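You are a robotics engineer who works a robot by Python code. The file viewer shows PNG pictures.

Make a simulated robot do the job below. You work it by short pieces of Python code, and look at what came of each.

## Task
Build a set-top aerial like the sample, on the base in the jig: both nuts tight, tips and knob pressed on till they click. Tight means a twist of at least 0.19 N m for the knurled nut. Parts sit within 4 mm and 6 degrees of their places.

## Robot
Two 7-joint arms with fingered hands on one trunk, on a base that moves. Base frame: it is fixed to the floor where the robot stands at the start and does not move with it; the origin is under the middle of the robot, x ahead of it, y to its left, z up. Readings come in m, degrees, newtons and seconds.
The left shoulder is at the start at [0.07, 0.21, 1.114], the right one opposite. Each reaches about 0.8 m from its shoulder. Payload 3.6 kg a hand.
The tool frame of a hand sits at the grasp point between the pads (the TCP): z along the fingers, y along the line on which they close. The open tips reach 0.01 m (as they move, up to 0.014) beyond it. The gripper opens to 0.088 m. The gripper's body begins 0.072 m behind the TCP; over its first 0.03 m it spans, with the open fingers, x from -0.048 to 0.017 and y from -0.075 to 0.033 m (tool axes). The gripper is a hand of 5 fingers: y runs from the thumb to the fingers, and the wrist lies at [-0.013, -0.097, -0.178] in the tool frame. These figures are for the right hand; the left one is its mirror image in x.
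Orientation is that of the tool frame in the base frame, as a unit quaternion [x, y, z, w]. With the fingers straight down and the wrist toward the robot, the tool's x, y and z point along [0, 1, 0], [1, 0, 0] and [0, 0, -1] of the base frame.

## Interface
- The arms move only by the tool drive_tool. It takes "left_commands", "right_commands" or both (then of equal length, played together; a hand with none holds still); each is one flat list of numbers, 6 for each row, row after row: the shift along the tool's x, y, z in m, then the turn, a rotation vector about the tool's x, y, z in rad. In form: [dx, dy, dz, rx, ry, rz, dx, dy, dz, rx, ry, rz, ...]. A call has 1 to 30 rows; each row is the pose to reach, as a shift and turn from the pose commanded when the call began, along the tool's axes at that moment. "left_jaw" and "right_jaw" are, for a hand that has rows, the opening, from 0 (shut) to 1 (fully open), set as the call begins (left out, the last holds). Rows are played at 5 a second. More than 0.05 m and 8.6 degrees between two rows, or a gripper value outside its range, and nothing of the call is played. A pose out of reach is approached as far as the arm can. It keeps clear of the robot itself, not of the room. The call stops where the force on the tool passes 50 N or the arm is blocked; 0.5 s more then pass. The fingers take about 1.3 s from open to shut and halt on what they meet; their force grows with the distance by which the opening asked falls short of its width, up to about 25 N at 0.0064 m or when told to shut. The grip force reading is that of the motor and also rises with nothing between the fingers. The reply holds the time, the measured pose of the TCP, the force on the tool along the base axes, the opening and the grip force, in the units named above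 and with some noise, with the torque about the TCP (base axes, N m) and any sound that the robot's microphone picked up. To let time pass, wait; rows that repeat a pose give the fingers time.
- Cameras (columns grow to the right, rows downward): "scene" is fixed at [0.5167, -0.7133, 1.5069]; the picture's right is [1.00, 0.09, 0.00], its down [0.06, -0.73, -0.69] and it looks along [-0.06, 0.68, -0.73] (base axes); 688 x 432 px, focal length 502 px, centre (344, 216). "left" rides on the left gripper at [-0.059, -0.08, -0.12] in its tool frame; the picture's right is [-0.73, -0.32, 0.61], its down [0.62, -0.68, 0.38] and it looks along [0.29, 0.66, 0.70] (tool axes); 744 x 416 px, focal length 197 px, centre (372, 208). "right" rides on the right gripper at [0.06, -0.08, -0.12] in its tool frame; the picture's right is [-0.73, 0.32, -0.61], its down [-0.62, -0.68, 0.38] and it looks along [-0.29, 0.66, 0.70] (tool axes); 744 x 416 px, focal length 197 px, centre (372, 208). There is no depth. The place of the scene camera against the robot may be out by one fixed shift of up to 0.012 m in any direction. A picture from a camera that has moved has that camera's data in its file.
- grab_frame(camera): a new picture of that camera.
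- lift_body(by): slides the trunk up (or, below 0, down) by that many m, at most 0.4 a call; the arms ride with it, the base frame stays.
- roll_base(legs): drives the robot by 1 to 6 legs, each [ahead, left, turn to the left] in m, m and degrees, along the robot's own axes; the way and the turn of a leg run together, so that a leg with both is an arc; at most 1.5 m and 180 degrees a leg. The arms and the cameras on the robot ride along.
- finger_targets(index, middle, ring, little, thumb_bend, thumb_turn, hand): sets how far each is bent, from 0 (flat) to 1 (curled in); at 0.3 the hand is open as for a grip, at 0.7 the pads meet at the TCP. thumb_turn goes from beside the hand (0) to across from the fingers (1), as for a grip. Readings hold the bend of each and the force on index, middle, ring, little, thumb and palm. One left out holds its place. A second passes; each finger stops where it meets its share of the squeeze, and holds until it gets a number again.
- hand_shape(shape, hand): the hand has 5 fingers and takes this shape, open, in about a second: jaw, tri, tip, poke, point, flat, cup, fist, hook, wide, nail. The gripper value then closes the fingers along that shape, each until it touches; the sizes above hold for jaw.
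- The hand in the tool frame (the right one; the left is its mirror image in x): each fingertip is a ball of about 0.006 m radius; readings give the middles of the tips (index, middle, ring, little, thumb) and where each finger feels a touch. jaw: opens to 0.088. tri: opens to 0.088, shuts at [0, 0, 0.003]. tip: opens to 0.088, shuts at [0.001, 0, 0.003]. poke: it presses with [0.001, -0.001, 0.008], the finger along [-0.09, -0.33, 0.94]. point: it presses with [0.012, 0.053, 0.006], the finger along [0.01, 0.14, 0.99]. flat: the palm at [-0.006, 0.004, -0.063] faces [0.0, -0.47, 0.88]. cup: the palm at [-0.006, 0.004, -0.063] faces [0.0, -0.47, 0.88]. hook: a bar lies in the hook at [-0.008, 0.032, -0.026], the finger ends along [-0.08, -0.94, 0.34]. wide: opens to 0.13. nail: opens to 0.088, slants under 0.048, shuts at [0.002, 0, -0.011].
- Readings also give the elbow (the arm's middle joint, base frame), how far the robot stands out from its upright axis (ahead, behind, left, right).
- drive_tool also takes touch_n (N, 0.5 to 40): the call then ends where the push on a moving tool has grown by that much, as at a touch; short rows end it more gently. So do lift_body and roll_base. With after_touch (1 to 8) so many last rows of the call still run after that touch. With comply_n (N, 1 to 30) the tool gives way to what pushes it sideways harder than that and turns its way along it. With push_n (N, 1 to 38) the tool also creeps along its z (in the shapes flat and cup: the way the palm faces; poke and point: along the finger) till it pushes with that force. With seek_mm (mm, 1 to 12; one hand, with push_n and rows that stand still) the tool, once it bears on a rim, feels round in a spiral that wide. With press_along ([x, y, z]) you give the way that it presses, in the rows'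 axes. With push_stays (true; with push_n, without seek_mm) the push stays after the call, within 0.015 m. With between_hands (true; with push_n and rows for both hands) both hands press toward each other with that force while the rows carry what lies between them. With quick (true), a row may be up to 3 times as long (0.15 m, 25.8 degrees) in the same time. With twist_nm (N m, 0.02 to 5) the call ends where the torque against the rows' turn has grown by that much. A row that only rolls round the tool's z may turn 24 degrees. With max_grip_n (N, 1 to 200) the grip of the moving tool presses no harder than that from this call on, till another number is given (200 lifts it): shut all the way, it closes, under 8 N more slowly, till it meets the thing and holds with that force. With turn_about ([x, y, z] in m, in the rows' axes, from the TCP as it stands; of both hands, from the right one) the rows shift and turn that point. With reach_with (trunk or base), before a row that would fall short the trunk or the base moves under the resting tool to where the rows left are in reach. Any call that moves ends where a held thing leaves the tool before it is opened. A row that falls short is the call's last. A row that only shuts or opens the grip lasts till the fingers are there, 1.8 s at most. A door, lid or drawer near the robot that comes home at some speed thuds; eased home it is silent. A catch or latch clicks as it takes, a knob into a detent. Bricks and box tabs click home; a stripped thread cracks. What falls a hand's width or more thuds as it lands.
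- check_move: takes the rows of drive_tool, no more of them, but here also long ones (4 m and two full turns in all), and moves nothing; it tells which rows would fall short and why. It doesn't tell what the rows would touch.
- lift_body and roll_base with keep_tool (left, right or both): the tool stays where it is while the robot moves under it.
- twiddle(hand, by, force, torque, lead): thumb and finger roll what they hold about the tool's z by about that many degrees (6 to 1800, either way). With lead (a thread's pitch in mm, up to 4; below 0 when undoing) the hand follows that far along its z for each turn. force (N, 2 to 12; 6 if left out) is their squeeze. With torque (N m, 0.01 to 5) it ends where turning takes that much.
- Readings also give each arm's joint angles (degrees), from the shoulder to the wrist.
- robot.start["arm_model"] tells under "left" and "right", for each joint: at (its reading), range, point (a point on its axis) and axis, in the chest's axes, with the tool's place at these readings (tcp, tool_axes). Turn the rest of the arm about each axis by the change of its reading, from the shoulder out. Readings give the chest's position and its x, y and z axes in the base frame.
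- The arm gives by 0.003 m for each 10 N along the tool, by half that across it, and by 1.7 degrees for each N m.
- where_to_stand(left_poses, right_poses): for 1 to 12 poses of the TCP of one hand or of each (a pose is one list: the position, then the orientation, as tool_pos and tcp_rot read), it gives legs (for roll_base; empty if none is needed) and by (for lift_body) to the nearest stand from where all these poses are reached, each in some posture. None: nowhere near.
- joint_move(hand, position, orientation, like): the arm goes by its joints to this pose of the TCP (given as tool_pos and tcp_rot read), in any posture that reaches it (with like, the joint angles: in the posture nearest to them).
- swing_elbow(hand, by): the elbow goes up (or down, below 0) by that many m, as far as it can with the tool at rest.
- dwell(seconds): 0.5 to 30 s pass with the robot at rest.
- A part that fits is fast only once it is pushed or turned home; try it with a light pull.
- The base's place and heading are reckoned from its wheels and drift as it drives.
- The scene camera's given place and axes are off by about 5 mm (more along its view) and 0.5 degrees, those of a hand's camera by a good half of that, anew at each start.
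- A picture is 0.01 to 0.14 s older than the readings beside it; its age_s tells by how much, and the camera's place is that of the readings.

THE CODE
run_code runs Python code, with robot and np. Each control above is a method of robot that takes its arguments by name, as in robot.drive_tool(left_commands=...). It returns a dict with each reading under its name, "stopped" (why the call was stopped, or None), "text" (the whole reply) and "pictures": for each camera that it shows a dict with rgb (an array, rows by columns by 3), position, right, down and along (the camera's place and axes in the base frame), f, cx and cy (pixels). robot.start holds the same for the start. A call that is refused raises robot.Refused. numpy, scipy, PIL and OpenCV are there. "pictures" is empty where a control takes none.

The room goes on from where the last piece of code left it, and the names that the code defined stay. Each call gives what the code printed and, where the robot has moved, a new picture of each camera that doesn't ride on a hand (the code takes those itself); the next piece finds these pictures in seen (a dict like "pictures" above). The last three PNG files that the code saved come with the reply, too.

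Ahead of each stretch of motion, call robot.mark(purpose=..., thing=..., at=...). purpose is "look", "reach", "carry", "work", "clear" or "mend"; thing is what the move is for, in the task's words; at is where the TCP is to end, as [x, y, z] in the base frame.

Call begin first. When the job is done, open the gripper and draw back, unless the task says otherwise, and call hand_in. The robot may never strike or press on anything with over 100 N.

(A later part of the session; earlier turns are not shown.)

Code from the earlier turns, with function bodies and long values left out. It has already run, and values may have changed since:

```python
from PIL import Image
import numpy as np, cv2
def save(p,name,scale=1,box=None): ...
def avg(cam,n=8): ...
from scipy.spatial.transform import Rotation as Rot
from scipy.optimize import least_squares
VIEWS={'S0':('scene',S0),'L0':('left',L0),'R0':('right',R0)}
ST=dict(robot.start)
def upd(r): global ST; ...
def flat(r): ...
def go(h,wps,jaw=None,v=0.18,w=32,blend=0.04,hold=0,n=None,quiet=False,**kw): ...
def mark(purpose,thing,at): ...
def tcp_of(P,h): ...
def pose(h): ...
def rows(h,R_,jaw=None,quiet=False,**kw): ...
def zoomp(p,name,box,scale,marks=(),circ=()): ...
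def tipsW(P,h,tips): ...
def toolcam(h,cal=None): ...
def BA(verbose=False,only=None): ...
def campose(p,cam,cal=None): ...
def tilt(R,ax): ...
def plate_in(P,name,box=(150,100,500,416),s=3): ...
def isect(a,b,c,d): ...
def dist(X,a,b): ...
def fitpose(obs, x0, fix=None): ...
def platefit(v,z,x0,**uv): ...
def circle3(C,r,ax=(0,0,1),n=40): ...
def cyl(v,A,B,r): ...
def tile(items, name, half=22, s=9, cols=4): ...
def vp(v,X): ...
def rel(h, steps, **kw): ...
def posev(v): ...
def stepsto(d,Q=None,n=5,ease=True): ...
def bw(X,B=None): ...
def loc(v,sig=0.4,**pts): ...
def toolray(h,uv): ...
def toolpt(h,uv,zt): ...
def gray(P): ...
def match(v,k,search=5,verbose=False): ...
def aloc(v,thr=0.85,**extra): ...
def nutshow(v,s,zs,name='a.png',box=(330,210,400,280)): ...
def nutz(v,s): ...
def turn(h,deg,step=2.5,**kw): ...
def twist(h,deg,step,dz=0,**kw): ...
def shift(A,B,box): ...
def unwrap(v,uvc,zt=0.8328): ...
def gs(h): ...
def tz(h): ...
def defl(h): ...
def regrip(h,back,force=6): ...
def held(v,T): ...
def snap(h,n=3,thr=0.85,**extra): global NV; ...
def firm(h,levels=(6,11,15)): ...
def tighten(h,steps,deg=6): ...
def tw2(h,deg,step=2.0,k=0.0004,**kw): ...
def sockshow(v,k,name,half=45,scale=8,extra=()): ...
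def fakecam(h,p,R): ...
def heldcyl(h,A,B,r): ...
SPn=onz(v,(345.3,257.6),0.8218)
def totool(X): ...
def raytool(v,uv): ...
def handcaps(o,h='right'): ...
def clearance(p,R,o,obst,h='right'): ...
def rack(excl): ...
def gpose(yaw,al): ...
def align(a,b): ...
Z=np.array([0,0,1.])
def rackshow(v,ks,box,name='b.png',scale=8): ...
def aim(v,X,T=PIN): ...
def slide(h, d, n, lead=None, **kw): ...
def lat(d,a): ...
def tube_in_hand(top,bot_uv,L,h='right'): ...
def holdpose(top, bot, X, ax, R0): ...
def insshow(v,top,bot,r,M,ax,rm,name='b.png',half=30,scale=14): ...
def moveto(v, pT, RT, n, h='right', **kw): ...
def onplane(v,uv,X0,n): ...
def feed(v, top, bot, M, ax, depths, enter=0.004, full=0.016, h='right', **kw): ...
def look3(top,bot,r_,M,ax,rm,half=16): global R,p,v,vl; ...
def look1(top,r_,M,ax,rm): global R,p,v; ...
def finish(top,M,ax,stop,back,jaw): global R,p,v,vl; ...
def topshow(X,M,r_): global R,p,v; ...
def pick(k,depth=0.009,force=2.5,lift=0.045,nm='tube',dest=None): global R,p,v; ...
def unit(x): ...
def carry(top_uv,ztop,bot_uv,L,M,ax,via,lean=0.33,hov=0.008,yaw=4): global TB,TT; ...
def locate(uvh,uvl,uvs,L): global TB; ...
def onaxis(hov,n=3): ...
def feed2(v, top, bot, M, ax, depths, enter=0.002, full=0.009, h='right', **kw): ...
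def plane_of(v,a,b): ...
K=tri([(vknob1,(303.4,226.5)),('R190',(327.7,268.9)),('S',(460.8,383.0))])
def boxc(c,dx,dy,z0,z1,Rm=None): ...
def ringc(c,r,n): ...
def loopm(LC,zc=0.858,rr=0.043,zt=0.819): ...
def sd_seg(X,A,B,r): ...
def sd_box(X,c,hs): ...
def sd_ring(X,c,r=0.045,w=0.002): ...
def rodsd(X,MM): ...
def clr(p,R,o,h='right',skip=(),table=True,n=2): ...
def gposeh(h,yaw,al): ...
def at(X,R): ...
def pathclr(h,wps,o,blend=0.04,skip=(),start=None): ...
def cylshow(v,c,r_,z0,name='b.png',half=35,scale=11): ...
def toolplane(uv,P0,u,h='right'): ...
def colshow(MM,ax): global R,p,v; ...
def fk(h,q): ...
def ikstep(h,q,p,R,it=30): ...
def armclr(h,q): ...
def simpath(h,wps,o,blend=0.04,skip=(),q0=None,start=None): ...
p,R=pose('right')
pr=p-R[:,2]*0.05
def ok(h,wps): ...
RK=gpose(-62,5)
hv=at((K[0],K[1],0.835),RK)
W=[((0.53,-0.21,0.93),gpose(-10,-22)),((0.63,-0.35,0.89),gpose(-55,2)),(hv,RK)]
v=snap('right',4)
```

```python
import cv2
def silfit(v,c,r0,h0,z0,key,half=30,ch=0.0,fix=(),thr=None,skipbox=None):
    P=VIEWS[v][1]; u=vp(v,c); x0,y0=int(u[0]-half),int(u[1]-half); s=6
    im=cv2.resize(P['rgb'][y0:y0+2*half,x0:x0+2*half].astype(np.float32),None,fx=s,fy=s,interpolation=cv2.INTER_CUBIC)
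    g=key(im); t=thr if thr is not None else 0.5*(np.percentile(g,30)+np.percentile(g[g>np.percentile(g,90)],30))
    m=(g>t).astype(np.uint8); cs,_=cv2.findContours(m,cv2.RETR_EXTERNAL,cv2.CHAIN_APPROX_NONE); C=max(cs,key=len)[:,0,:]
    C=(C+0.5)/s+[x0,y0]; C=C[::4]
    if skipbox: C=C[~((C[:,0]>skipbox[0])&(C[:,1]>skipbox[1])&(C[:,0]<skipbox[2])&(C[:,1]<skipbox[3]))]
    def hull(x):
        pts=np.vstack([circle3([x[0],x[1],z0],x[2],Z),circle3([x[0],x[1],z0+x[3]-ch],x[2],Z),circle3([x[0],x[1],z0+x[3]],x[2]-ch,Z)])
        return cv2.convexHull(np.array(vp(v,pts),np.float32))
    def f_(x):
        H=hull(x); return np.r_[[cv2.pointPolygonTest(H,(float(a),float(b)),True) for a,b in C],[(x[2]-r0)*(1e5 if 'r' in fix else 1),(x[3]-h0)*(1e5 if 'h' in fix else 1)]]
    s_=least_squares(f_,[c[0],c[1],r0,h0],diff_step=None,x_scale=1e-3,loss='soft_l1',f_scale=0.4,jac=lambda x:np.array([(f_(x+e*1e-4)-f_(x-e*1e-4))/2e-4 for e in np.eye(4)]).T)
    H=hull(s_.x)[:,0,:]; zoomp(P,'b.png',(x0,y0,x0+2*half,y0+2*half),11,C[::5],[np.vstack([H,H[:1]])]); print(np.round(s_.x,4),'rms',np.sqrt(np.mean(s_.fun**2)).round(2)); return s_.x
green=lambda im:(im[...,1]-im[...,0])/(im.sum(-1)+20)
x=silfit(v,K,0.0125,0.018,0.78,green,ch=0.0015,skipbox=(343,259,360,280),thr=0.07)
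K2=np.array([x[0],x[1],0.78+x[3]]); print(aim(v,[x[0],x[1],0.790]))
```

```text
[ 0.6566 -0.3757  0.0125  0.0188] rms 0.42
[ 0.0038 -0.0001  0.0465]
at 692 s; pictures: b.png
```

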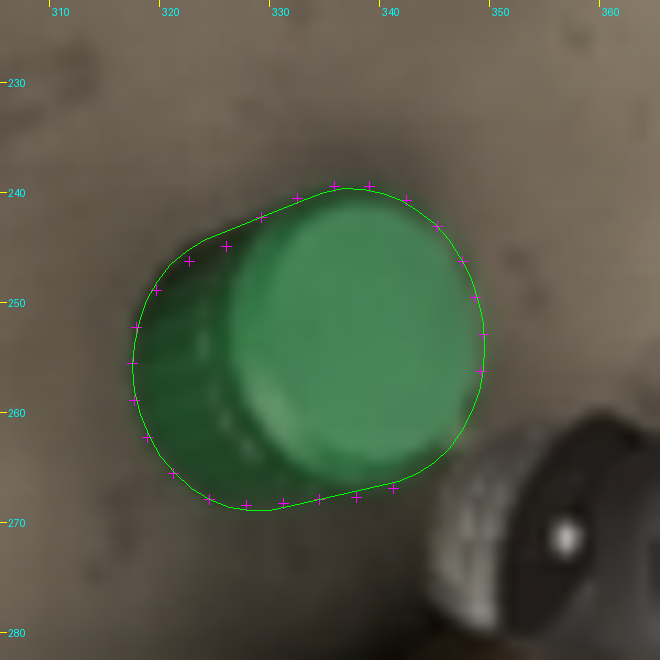

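```python
mark('reach','green knob',[x[0],x[1],0.794])
d=aim(v,[x[0],x[1],0.7905])
r=slide('right',d,9,touch_n=3)
v=snap('right',4); cylshow(v,K2,0.0125,0.78,'a.png'); x=silfit(v,K2,0.0125,0.018,0.78,green,ch=0.0015,thr=0.07,fix='rh'); print(aim(v,[x[0],x[1],0.7905])); gs('right')
```

```text
right t 694.6 p [ 0.6577 -0.3751  0.794 ] rd-p [0.9 2.7 1.4] yaw,rx,ry [-61.78  -2.41   4.25] F [0.7, 0.5, 0.8] T [0.02, 0.0, 0.0] open 0.03 grip 0.1 [0.0, 0.0, 0.0, 0.1, 0.0, 0.0] q [90.1, 29.0, -125.3, 51.6, 72.2, -65.9, 95.5]
  > right joints allow a turn about the tool's z of: [20.0, -100.0]
{'rs2': 0.85}
loc R205 dv [ 0.   0.7 -0.3] [-0.03  0.01  0.01] res [0.  0.1] tcp [ 0.657  -0.3747  0.7939]
box (337, 207, 407, 277) 11
[ 0.6566 -0.3761  0.0125  0.018 ] rms 2.14
[-0.0004  0.      0.0005]
t 694.6 F [0.7, 0.5, 0.8] mean [-0.04, 0.18, 1.21] T [0.02, 0.0, 0.0] open 0.03 grip 0.1 [0.0, 0.0, 0.0, 0.1, 0.0, 0.0] [[0.0002, 0.0219, 0.004], [-0.0066, -0.0032, -0.04], [0.0007, -0.024, 0.0029]] [[-0.0002, 0.0098, 0.0044], None, None, None, [0.0005, -0.0115, 0.0032]]
at 695 s; pictures: scene, a.png, b.png
```

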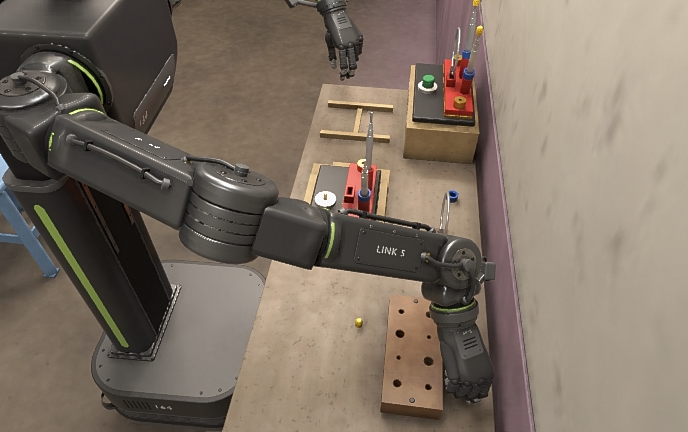

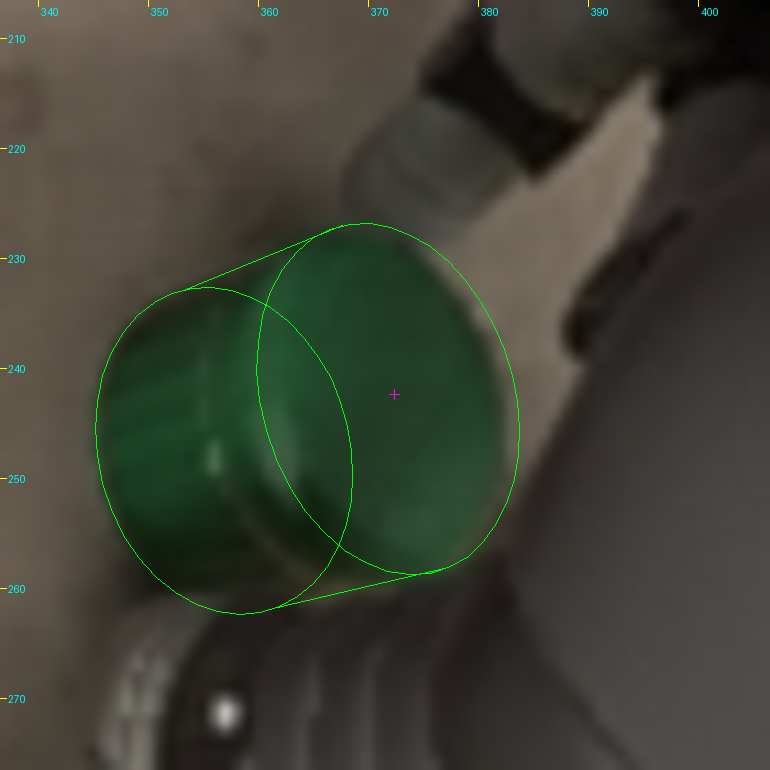

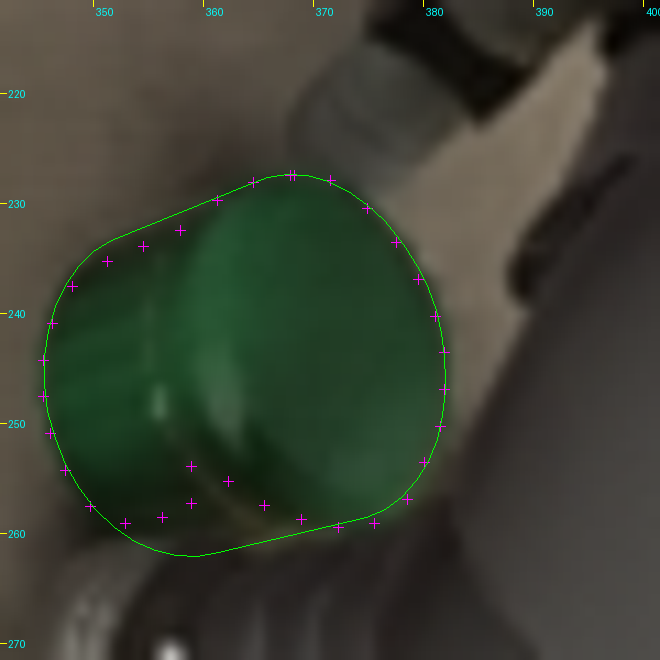

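```python
d=aim(v,[x[0],x[1],0.7895])
r=rows('right',[list(d)+[0,0,0]]*4,jaw=0,max_grip_n=3.5); gs('right')
v=snap('right',4,thr=2); p,R=posev(v)
x=silfit(v,K2,0.0125,0.018,0.78,green,ch=0.0015,thr=0.07,fix='rh',skipbox=(345,250,372,270))
KB=R.T@(np.array([x[0],x[1],0.78])-p); KT=R.T@(np.array([x[0],x[1],0.798])-p); print(KB,KT)
```

```text
right t 695.7 p [ 0.6563 -0.3743  0.7919] rd-p [1.4 0.4 2.2] yaw,rx,ry [-61.77  -2.42   4.15] F [-1.0, -0.4, 0.2] T [0.01, 0.04, 0.04] open 0.0217 grip 3.9 [3.5, 0.0, 0.0, 0.0, 3.5, 0.0] q [89.9, 29.1, -125.2, 51.6, 72.0, -65.8, 95.6]
  > right joints allow a turn about the tool's z of: [20.0, -100.0]
t 695.7 F [-1.0, -0.4, 0.2] mean [-0.13, 0.14, -0.14] T [0.01, 0.04, 0.04] open 0.0217 grip 3.9 [3.5, 0.0, 0.0, 0.0, 3.5, 0.0] [[0.0003, 0.0146, 0.0035], [-0.0073, -0.0034, -0.0433], [0.0003, -0.0169, 0.002]] [[0.0014, 0.0119, 0.0032], None, None, None, [-0.0006, -0.0126, 0.0023]]
{}
[ 0.6553 -0.3756  0.0125  0.018 ] rms 1.3
[-0.0005  0.0006  0.012 ] [-0.002   0.0007 -0.0059]
at 696 s; pictures: scene, b.png
```

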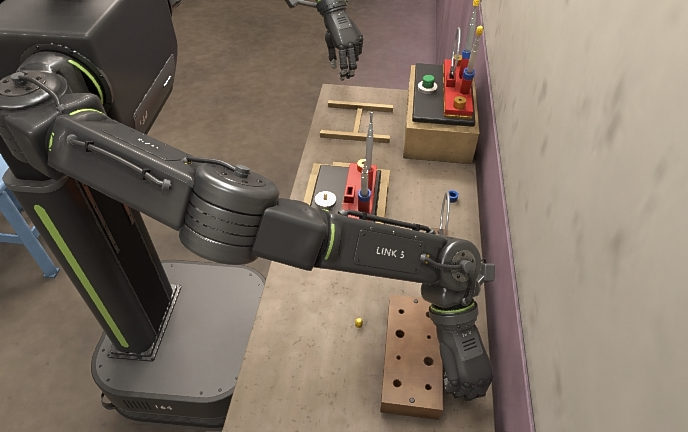

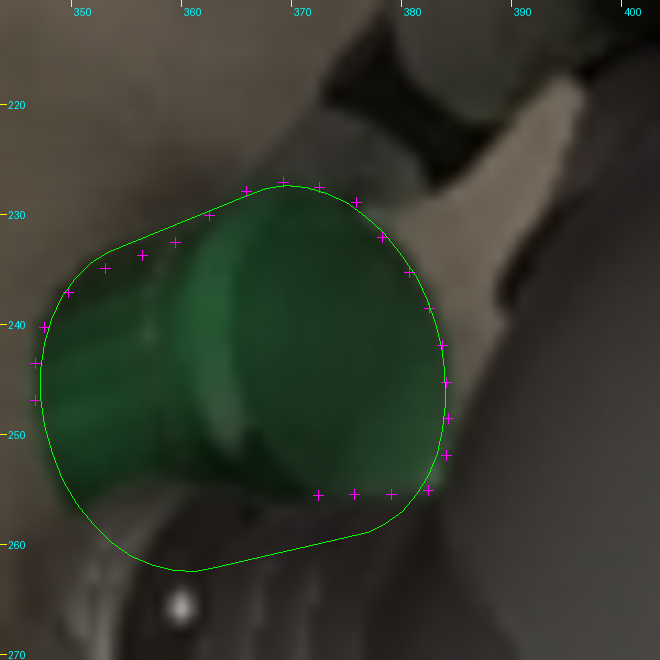

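```python
p,R=pose('right')
pT,RT=holdpose(KT,KB,SPn+[0,0,0.009],Z,gpose(-55,5))
W=[(p+[0.001,0,0.065],R),((0.56,-0.36,0.875),gpose(-50,5)),((0.40,-0.22,0.875),gpose(-45,5)),(pT+[-0.012,-0.02,0.025],RT),(pT,RT)]
simpath('right',W,0.022); print(ok('right',W)); print(pT)
```

```text
[(4.0, 'rack', 'th', 0), (14.0, 'wall', 'cam', 60), (19.0, 'slot', 'idx', 1000), (25.0, 'brk', 'idx', 1000), (28.0, 'table', '', 0), (39.0, 'rodN', 'idx', 990)]
q [ 114.   -5. -130.  106.   94.  -81.  155.] elbow [ 0.355 -0.158  1.218]
every row is in reach
[ 0.4206 -0.0239  0.8427]
at 696 s; pictures: scene
```

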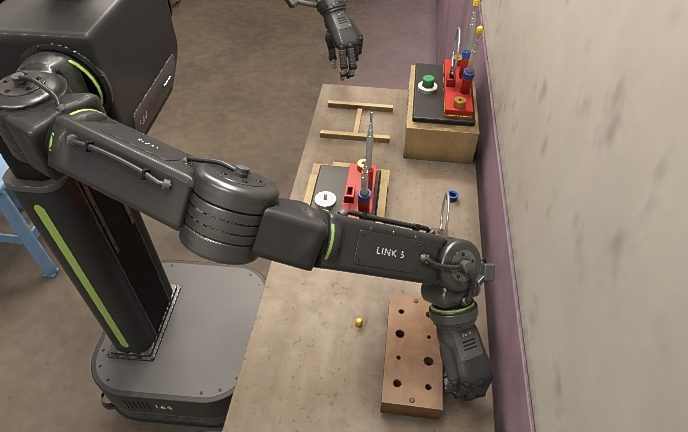

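```python
pT,RT=holdpose(KT,KB,SPn+[0,0,0.009],Z,gpose(38,5))
W=[(p+[0.001,0,0.065],R),((0.56,-0.35,0.875),gpose(-35,5)),((0.42,-0.19,0.875),gpose(15,5)),(pT+[-0.008,-0.02,0.025],RT),(pT,RT)]
simpath('right',W,0.022); s_=ok('right',W); print(s_); print(pT, clr(pT-[0,0,0.023],RT,0.033,n=3))
if 'every row' in s_:
    mark('carry','green knob',pT-[0,0,0.02])
    r=go('right',W)
    v=snap('right',4); save(VIEWS[v][1],'a.png',2); p,R=posev(v); print(p+R@KB-SPn); gs('right')
    zoomp(VIEWS[v][1],'b.png',(315,210,395,290),10,[],heldcyl('right',KT,KB,0.0125)+cyl(v,SPn,SPn-[0,0,0.014],0.003))
```

```text
[(4.0, 'rack', 'th', 0), (14.0, 'wall', 'cam', 60), (20.0, 'slot', 'idx', 990), (24.0, 'brk', 'idx', 1000), (28.0, 'table', '', 0), (34.0, 'rodN', 'palm', 760)]
q [ 104.   30. -124.  129.   39.  -53.   82.] elbow [ 0.344 -0.339  1.162]
every row is in reach
[ 0.4183 -0.0245  0.8427] [(9.0, 'slot', 'ring'), (12.0, 'brk', 'idx'), (32.0, 'rodN', 'lit')]
right t 701.2 p [ 0.4218 -0.0243  0.8427] rd-p [0.2 0.4 2.2] yaw,rx,ry [37.82 -3.83 -2.93] F [0.5, 0.5, 0.6] T [-0.04, -0.03, 0.01] open 0.0215 grip 3.6 [3.4, 0.0, 0.0, 0.1, 3.5, 0.0] q [99.7, 31.8, -118.3, 128.7, 40.5, -56.9, 77.4]
  > right joints allow a turn about the tool's z of: [130.0, -40.0]
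{'scrN': 0.97, 'scrF': 0.89, 'rs1': 0.92}
loc R207 dv [ 0.4  0.6 -1.4] [-0.01 -0.02 -0.01] res [ 0.1  0.4  0.  -0.2 -0.1 -0.2] tcp [ 0.4209 -0.0252  0.8437]
[ 0.0026 -0.0007  0.0099]
t 701.2 F [0.5, 0.5, 0.6] mean [-0.13, 0.14, -0.14] T [-0.04, -0.03, 0.01] open 0.0215 grip 3.6 [3.4, 0.0, 0.0, 0.1, 3.5, 0.0] [[0.0003, 0.0146, 0.0035], [-0.0066, -0.0032, -0.0454], [0.0003, -0.0169, 0.002]] [[0.0006, 0.0113, 0.0031], None, None, None, [0.0005, -0.0132, 0.002]]
at 701 s; pictures: scene, a.png, b.png
```

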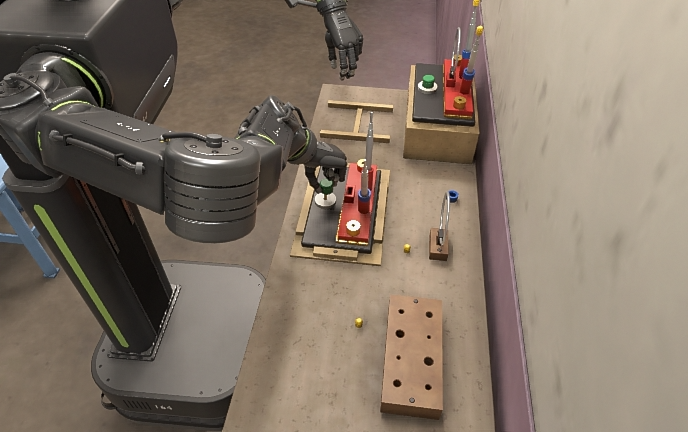

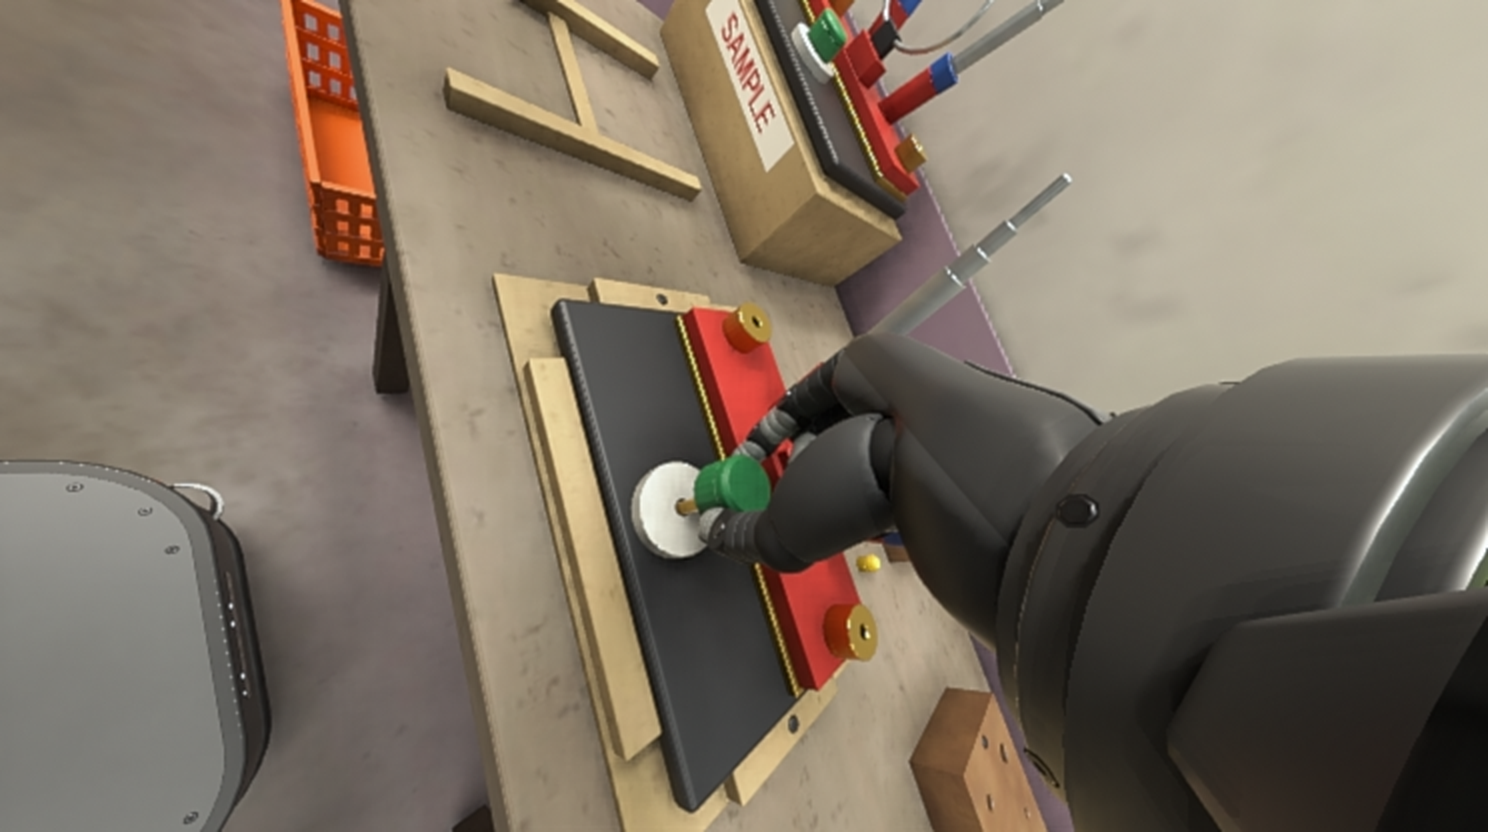

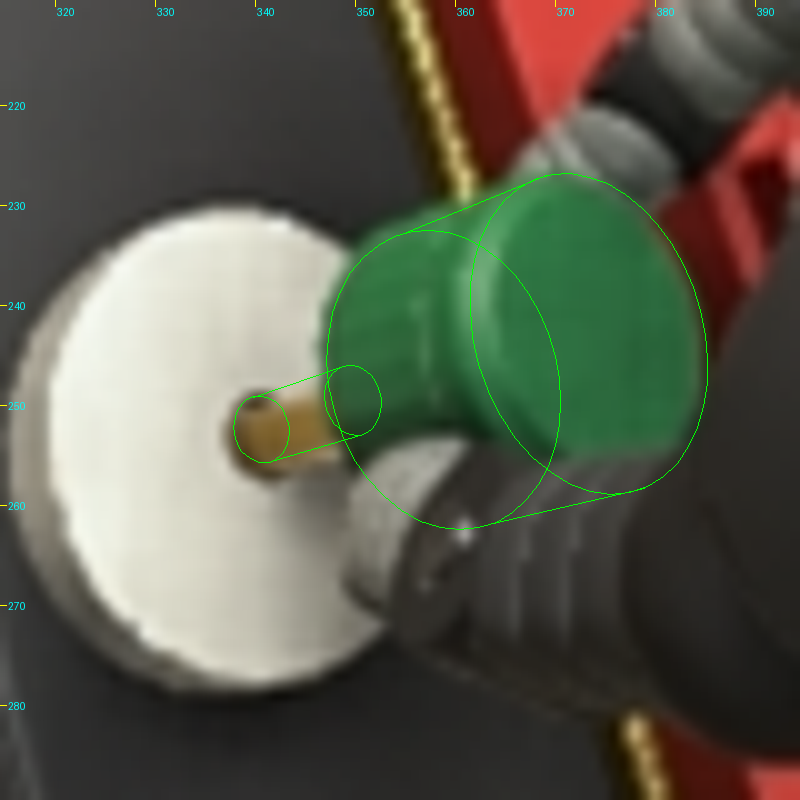

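```python
VIEWS['S']=('scene',avg('scene',8)); p,R=posev(v)
x=silfit(v,p+R@KT,0.0125,0.018,(p+R@KB)[2],green,ch=0.0015,thr=0.09,fix='rh',skipbox=(345,251,386,270))
Image.open('b.png').save('c.png')
KBw=np.array([x[0],x[1],(p+R@KB)[2]]); print('shift in hand',R.T@(KBw-(p+R@KB)))
c=vp('S',SPn); zoomp(VIEWS['S'][1],'a.png',(int(c[0]-18),int(c[1]-22),int(c[0]+18),int(c[1]+16)),20,[],cyl('S',KBw+[0,0,0.018],KBw,0.0125)+cyl('S',SPn,SPn-[0,0,0.014],0.003)+cyl('S',SPn-[0,0,0.014],SPn-[0,0,0.02],0.022))
zoomp(VIEWS[v][1],'b.png',(310,222,374,286),12,[],cyl(v,SPn,SPn-[0,0,0.014],0.003)+cyl(v,SPn-[0,0,0.0138],SPn-[0,0,0.0218],0.022))
```

```text
[ 0.4226 -0.0252  0.0125  0.018 ] rms 0.61
shift in hand [ 0.0004  0.0007 -0.    ]
at 701 s; pictures: c.png, a.png, b.png
```

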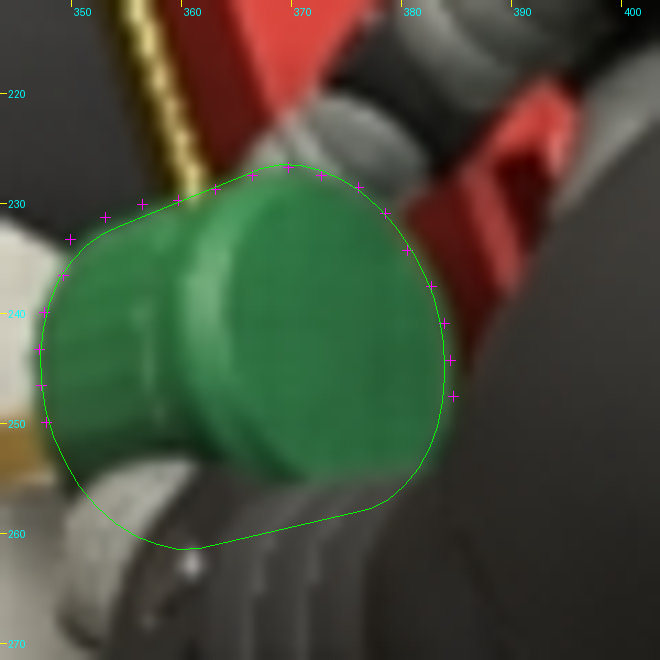

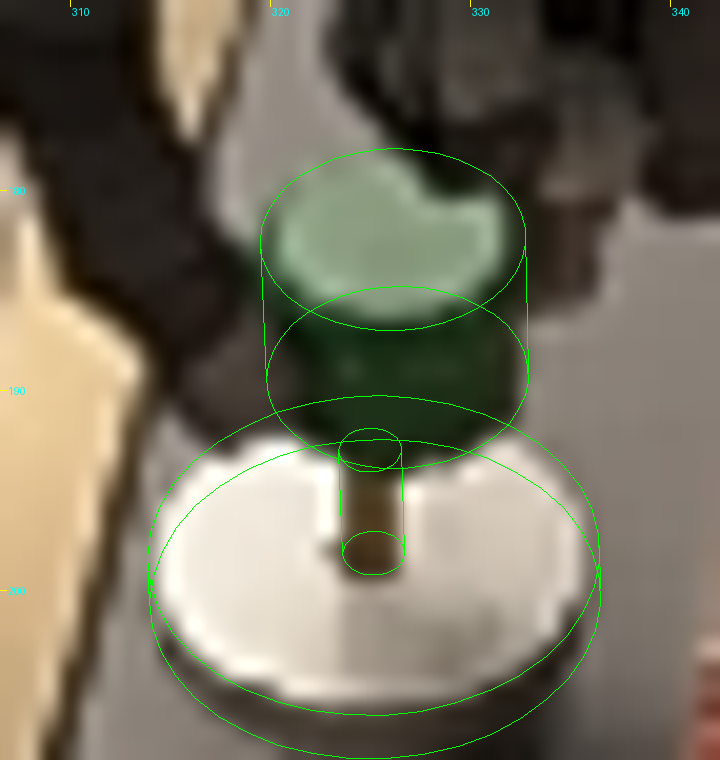

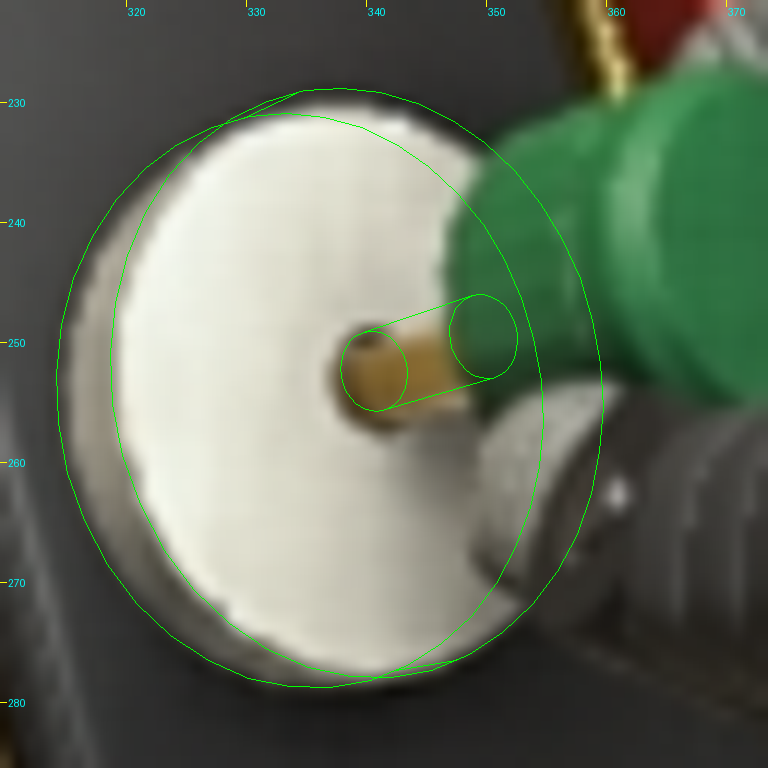

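```python
KB=KB+[0.0004,0.0007,0]; KT=KT+[0.0004,0.0007,0]
SP2=SPn+[0,-0.001,0]
def knobshow():
    global v,p,R
    v=snap('right',4); p,R=posev(v); WB=p+R@KB; print('bottom-top',np.round((WB-SP2)*1000,1),'axis',np.round(R@unit(KT-KB),3))
    zoomp(VIEWS[v][1],'b.png',(322,212,392,282),11,[],heldcyl('right',KT,KB,0.0125)+cyl(v,SP2,SP2-[0,0,0.014],0.003))
    VIEWS['S']=('scene',avg('scene',8)); c=vp('S',SPn); zoomp(VIEWS['S'][1],'a.png',(int(c[0]-18),int(c[1]-20),int(c[0]+18),int(c[1]+16)),20,[],cyl('S',p+R@KT,WB,0.0125)+cyl('S',SP2,SP2-[0,0,0.014],0.003))
r=slide('right',aim(v,SP2+[0,0,0.0025],KB),3,touch_n=2.5); knobshow()
```

```text
right t 702.2 p [ 0.4176 -0.0245  0.8358] rd-p [ 0.9 -0.6  1.2] yaw,rx,ry [37.8  -3.92 -2.91] F [1.6, -0.7, 0.0] T [-0.02, -0.01, 0.01] open 0.0215 grip 4.0 [3.4, 0.1, 0.0, 0.0, 3.4, 0.0] q [98.4, 31.9, -118.7, 128.8, 38.8, -57.2, 78.0]
  > right joints allow a turn about the tool's z of: [120.0, -40.0]
{'scrN': 0.97, 'scrF': 0.9, 'rs1': 0.89}
loc R208 dv [ 1.8  1.3 -0.1] [ 0.   -0.02  0.03] res [ 0.3  0.5  0.3 -0.1 -0.4 -0.3] tcp [ 0.4185 -0.0263  0.8365]
bottom-top [ 0.4 -0.   2.7] axis [0.003 0.003 1.   ]
at 702 s; pictures: scene, b.png, a.png
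```

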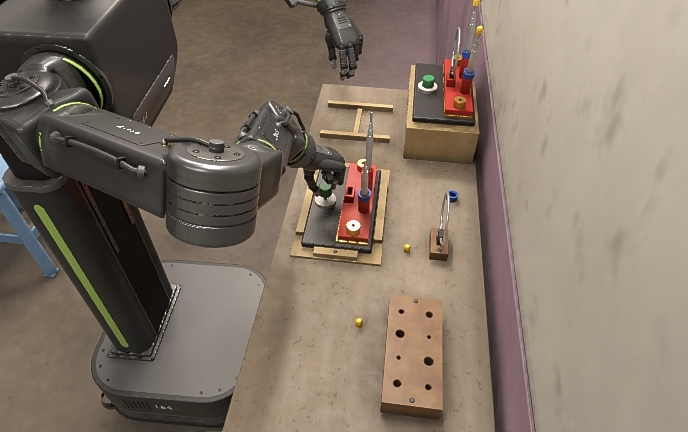

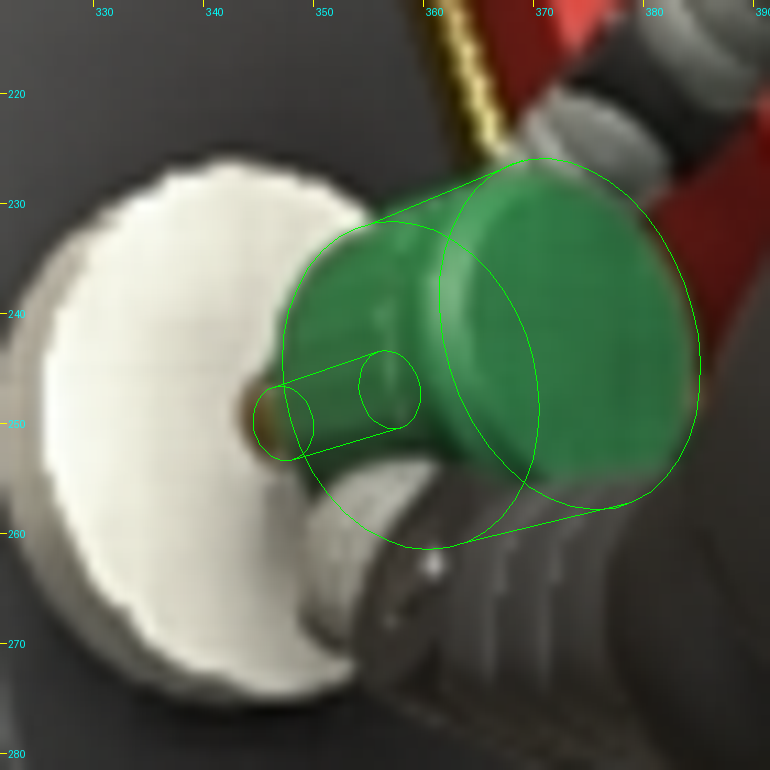

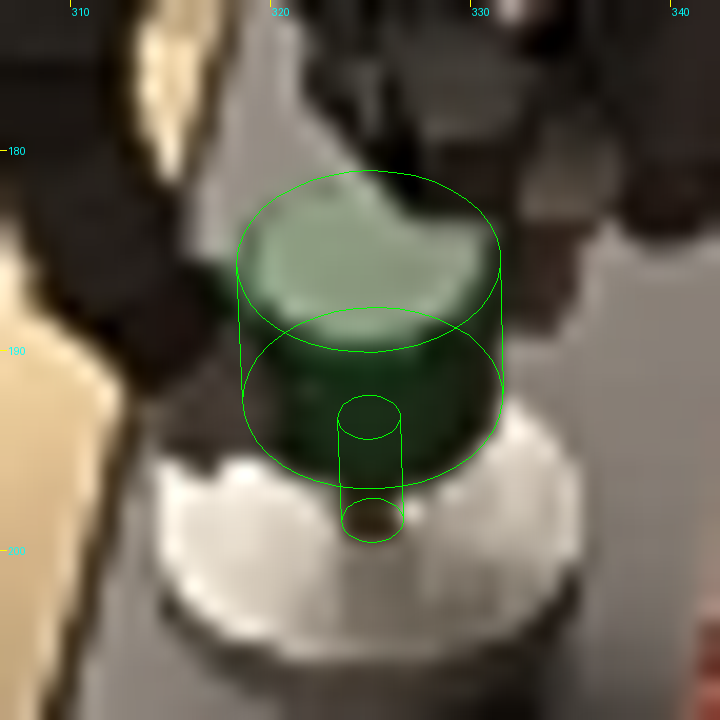

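```python
r=slide('right',aim(v,SP2+[0,0,-0.0135],KB),8,lead=R.T@np.array([-0.0003,0,0]),touch_n=3); knobshow(); gs('right')
```

```text
right t 703.9 p [ 0.4181 -0.024   0.8215] rd-p [0.3 0.1 1.8] yaw,rx,ry [37.89 -3.81 -3.  ] F [-1.2, -0.5, 2.9] T [-0.03, -0.01, -0.02] open 0.0194 grip 4.1 [2.9, 0.1, 0.0, 0.0, 3.0, 0.0] q [95.9, 31.4, -119.2, 127.7, 35.9, -57.3, 78.7]
  > right joints allow a turn about the tool's z of: [120.0, -40.0]
{'scrN': 0.96, 'scrF': 0.91}
loc R209 dv [ 0.8  1.3 -0.8] [-0.07  0.04  0.01] res [0.  0.1 0.1 0. ] tcp [ 0.4179 -0.0259  0.8222]
bottom-top [ -0.1   0.4 -11.6] axis [0.001 0.003 1.   ]
t 703.9 F [-1.2, -0.5, 2.9] mean [-0.13, 0.14, -0.14] T [-0.03, -0.01, -0.02] open 0.0194 grip 4.1 [2.9, 0.1, 0.0, 0.0, 3.0, 0.0] [[0.0005, 0.0136, 0.0037], [-0.0066, -0.0032, -0.0454], [0.0011, -0.0166, 0.0018]] [[0.0017, 0.012, 0.0028], None, None, None, [0.0002, -0.0129, 0.0016]]
at 704 s; pictures: scene, b.png, a.png
```

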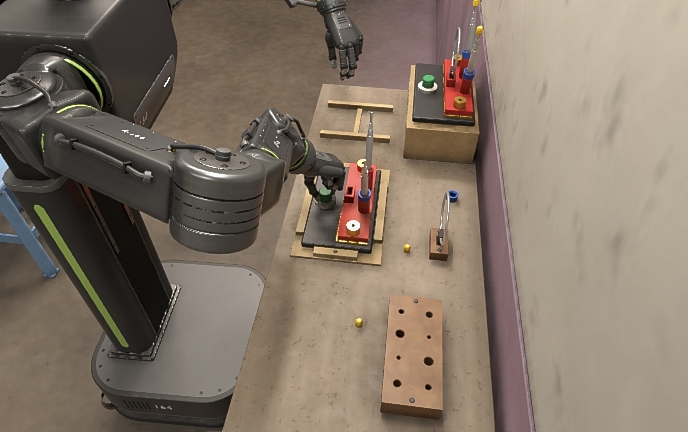

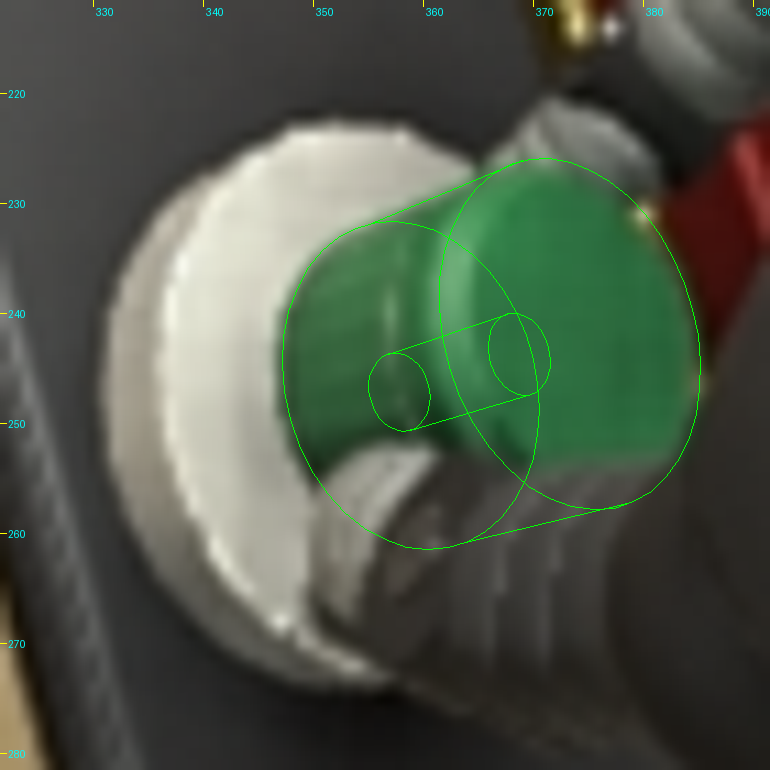

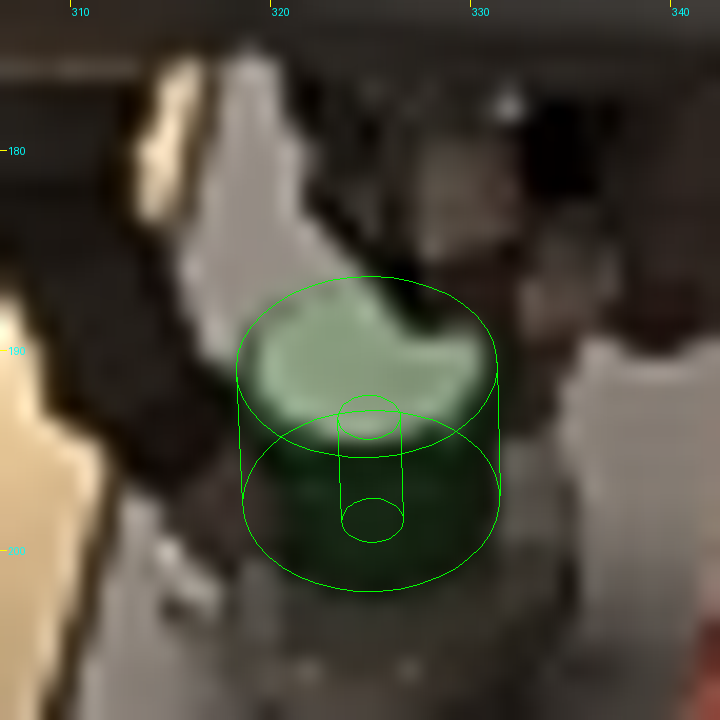

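```python
mark('work','green knob',p-[0,0,0.002])
r=rows('right',[[0]*6]*2,jaw=0,max_grip_n=12); gs('right')
r=rows('right',[[0]*6]*7,push_n=12,press_along=list(R.T@-Z)); gs('right'); knobshow()
```

```text
right t 704.7 p [ 0.4176 -0.0254  0.82  ] rd-p [1.2 0.7 0.9] yaw,rx,ry [37.83 -3.9  -2.97] F [1.7, -0.8, 1.4] T [0.07, -0.03, 0.01] open 0.0168 grip 11.9 [11.0, 0.1, 0.0, 0.0, 10.4, 0.0] q [95.8, 31.4, -119.2, 127.7, 35.8, -57.2, 78.7]
  > right joints allow a turn about the tool's z of: [120.0, -40.0]
  > heard: snap
t 704.7 F [1.7, -0.8, 1.4] mean [0.82, -0.73, 2.34] T [0.07, -0.03, 0.01] open 0.0168 grip 11.9 [11.0, 0.1, 0.0, 0.0, 10.4, 0.0] [[-0.0003, 0.0126, 0.0026], [-0.0064, -0.0018, -0.0479], [0.0015, -0.0149, 0.0025]] [[0.0007, 0.012, 0.0024], None, None, None, [0.0009, -0.0117, 0.0015]]
right t 706.3 p [ 0.4169 -0.0259  0.8193] rd-p [2.  1.1 1.2] yaw,rx,ry [37.9  -3.69 -3.06] F [1.0, -1.7, 11.7] T [0.02, -0.04, 0.06] open 0.0179 grip 12.3 [12.9, 0.0, 0.0, 0.0, 12.3, 0.0] q [95.4, 31.5, -119.2, 127.5, 35.3, -57.1, 78.6]
  > right joints allow a turn about the tool's z of: [120.0, -40.0]
t 706.3 F [1.0, -1.7, 11.7] mean [1.03, -0.93, 8.74] T [0.02, -0.04, 0.06] open 0.0179 grip 12.3 [12.9, 0.0, 0.0, 0.0, 12.3, 0.0] [[-0.0003, 0.0126, 0.0026], [-0.0062, -0.003, -0.0487], [0.0023, -0.0144, 0.0019]] [[-0.0009, 0.011, 0.003], None, None, None, [0.0006, -0.0119, 0.0017]]
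{'scrN': 0.98, 'scrF': 0.91}
loc R210 dv [0.7 0.  0.4] [ 0.    0.02 -0.01] res [ 0.1 -0.1  0.1  0.1] tcp [ 0.4177 -0.0261  0.8195]
bottom-top [ -0.3   0.2 -14.3] axis [-0.  0.  1.]
at 706 s; pictures: scene, b.png, a.png
```

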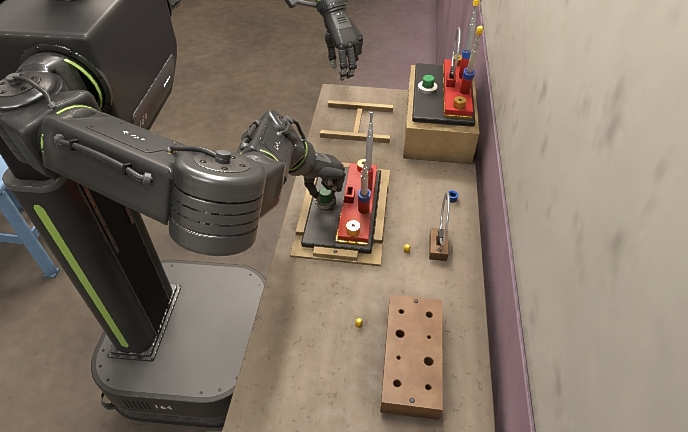

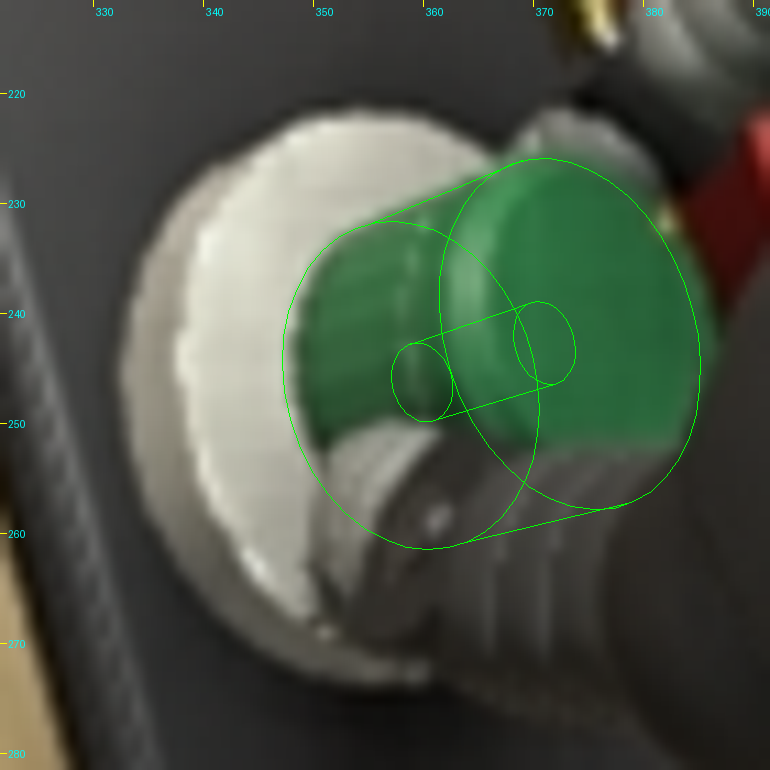

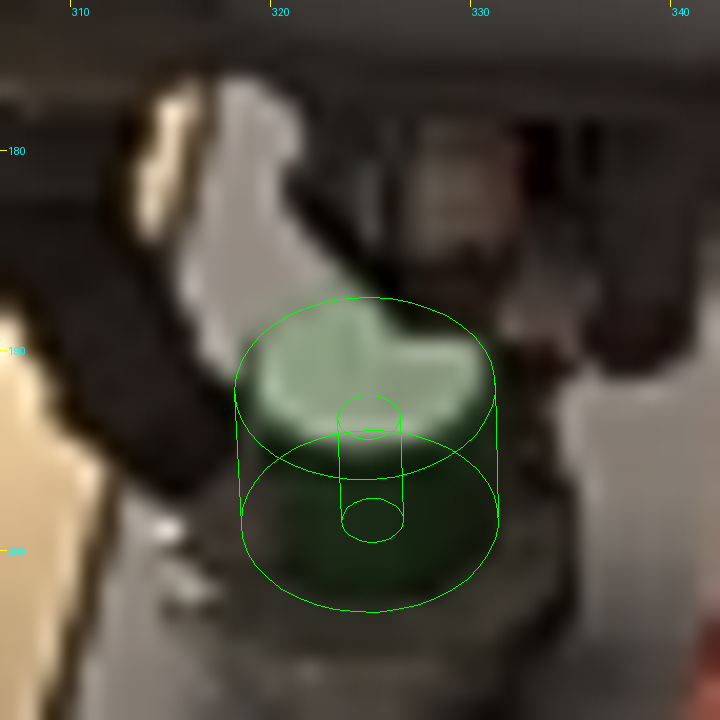

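```python
r=upd(robot.grab_frame(camera='right')); gs('right')
F0=ST['right_wrist_force'][2]; up=0.003+max(0,F0-3)*0.0003
d=list(R.T@(Z*up))+[0,0,0]
r=rows('right',[list(np.array(d)*0.5),d,d,d]); gs('right'); knobshow()
```

```text
t 706.3 F [1.0, -1.7, 11.7] mean [1.03, -0.93, 8.74] T [0.02, -0.04, 0.06] open 0.0179 grip 12.3 [12.9, 0.0, 0.0, 0.0, 12.3, 0.0] [[-0.0003, 0.0126, 0.0026], [-0.0062, -0.003, -0.0487], [0.0023, -0.0144, 0.0019]] [[-0.0009, 0.011, 0.003], None, None, None, [0.0006, -0.0119, 0.0017]]
right t 707.2 p [ 0.4186 -0.0251  0.8203] rd-p [0.5 0.9 2.1] yaw,rx,ry [37.84 -3.89 -2.98] F [-0.1, -2.0, 1.6] T [0.03, -0.03, 0.04] open 0.0176 grip 12.1 [10.9, 0.0, 0.1, 0.0, 11.1, 0.1] q [95.6, 31.5, -119.0, 127.7, 35.8, -57.3, 78.5]
  > right joints allow a turn about the tool's z of: [120.0, -40.0]
t 707.2 F [-0.1, -2.0, 1.6] mean [1.26, -2.3, 2.41] T [0.03, -0.03, 0.04] open 0.0176 grip 12.1 [10.9, 0.0, 0.1, 0.0, 11.1, 0.1] [[-0.0003, 0.0126, 0.0026], [-0.0062, -0.003, -0.0487], [0.0023, -0.0144, 0.0019]] [[-0.0003, 0.0121, 0.0022], None, None, None, [0.0017, -0.012, 0.002]]
{'scrN': 0.96, 'scrF': 0.91}
loc R211 dv [ 0.2  0.5 -0.8] [-0.03  0.01  0.01] res [ 0.   0.1  0.  -0. ] tcp [ 0.4181 -0.0258  0.8207]
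bottom-top [  0.1   0.4 -13. ] axis [0.002 0.004 1.   ]
at 707 s; pictures: scene, b.png, a.png
```

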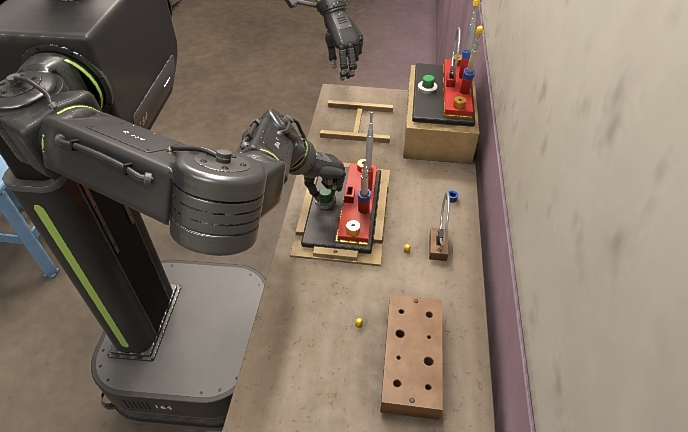

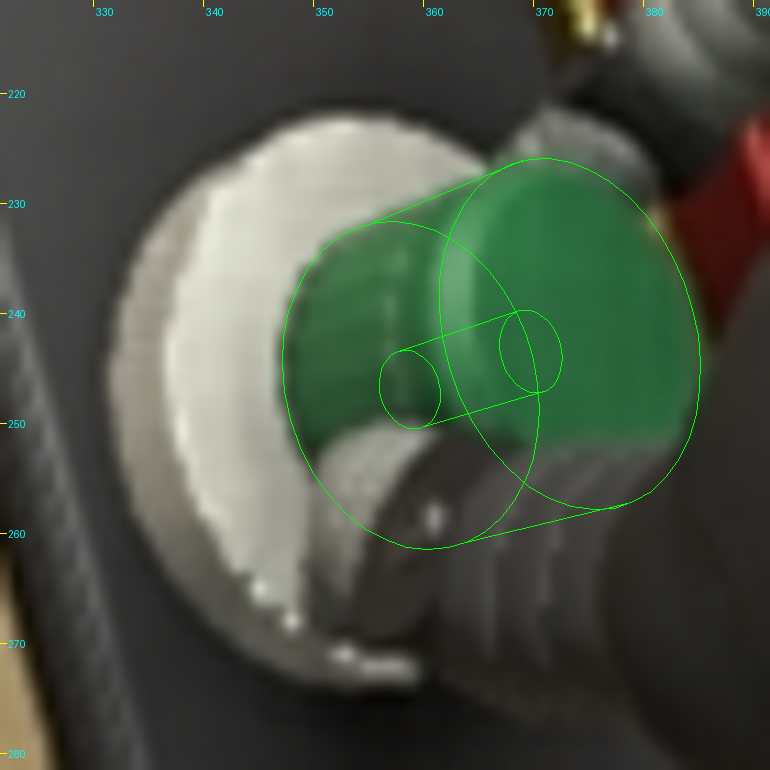

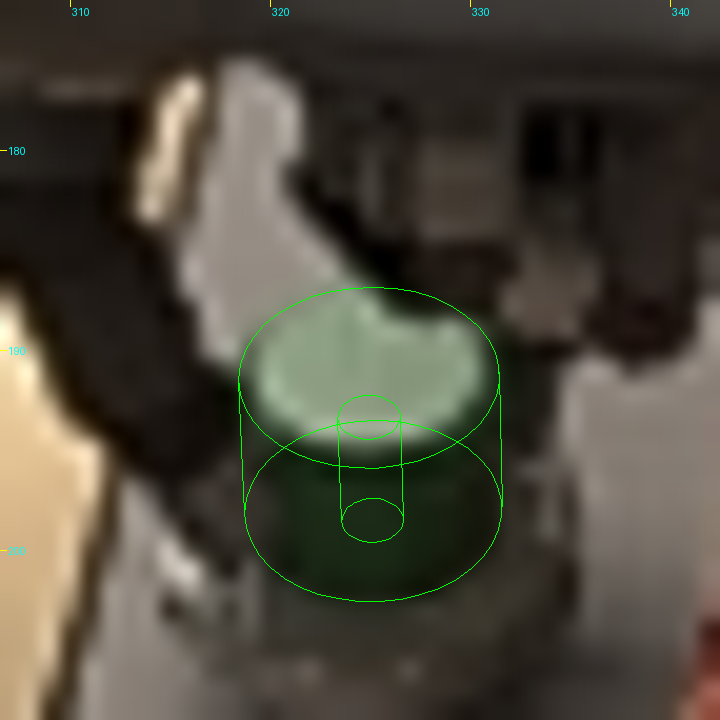

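```python
d=list(R.T@(Z*0.003))+[0,0,0]
r=rows('right',[d,d,d]); gs('right'); knobshow()
```

```text
right t 707.9 p [ 0.4178 -0.0249  0.8215] rd-p [ 0.  -0.4  1.4] yaw,rx,ry [37.84 -3.92 -2.95] F [2.4, -1.0, -6.2] T [0.02, -0.04, 0.02] open 0.0174 grip 12.1 [10.4, 0.0, 0.0, 0.0, 9.7, 0.0] q [95.8, 31.6, -118.9, 128.0, 36.0, -57.5, 78.4]
  > right joints allow a turn about the tool's z of: [120.0, -40.0]
t 707.9 F [2.4, -1.0, -6.2] mean [1.4, -0.4, -4.39] T [0.02, -0.04, 0.02] open 0.0174 grip 12.1 [10.4, 0.0, 0.0, 0.0, 9.7, 0.0] [[-0.0003, 0.0126, 0.0026], [-0.0062, -0.003, -0.0487], [0.0023, -0.0144, 0.0019]] [[0.0004, 0.0119, 0.0029], None, None, None, [0.0014, -0.0123, 0.0014]]
{'scrN': 0.96, 'scrF': 0.91}
loc R212 dv [ 0.8  0.9 -0.1] [-0.04  0.03  0.02] res [-0.   0.1  0.1  0.1] tcp [ 0.4181 -0.0261  0.8218]
bottom-top [  0.1   0.1 -11.9] axis [0.002 0.004 1.   ]
at 708 s; pictures: scene, b.png, a.png
```

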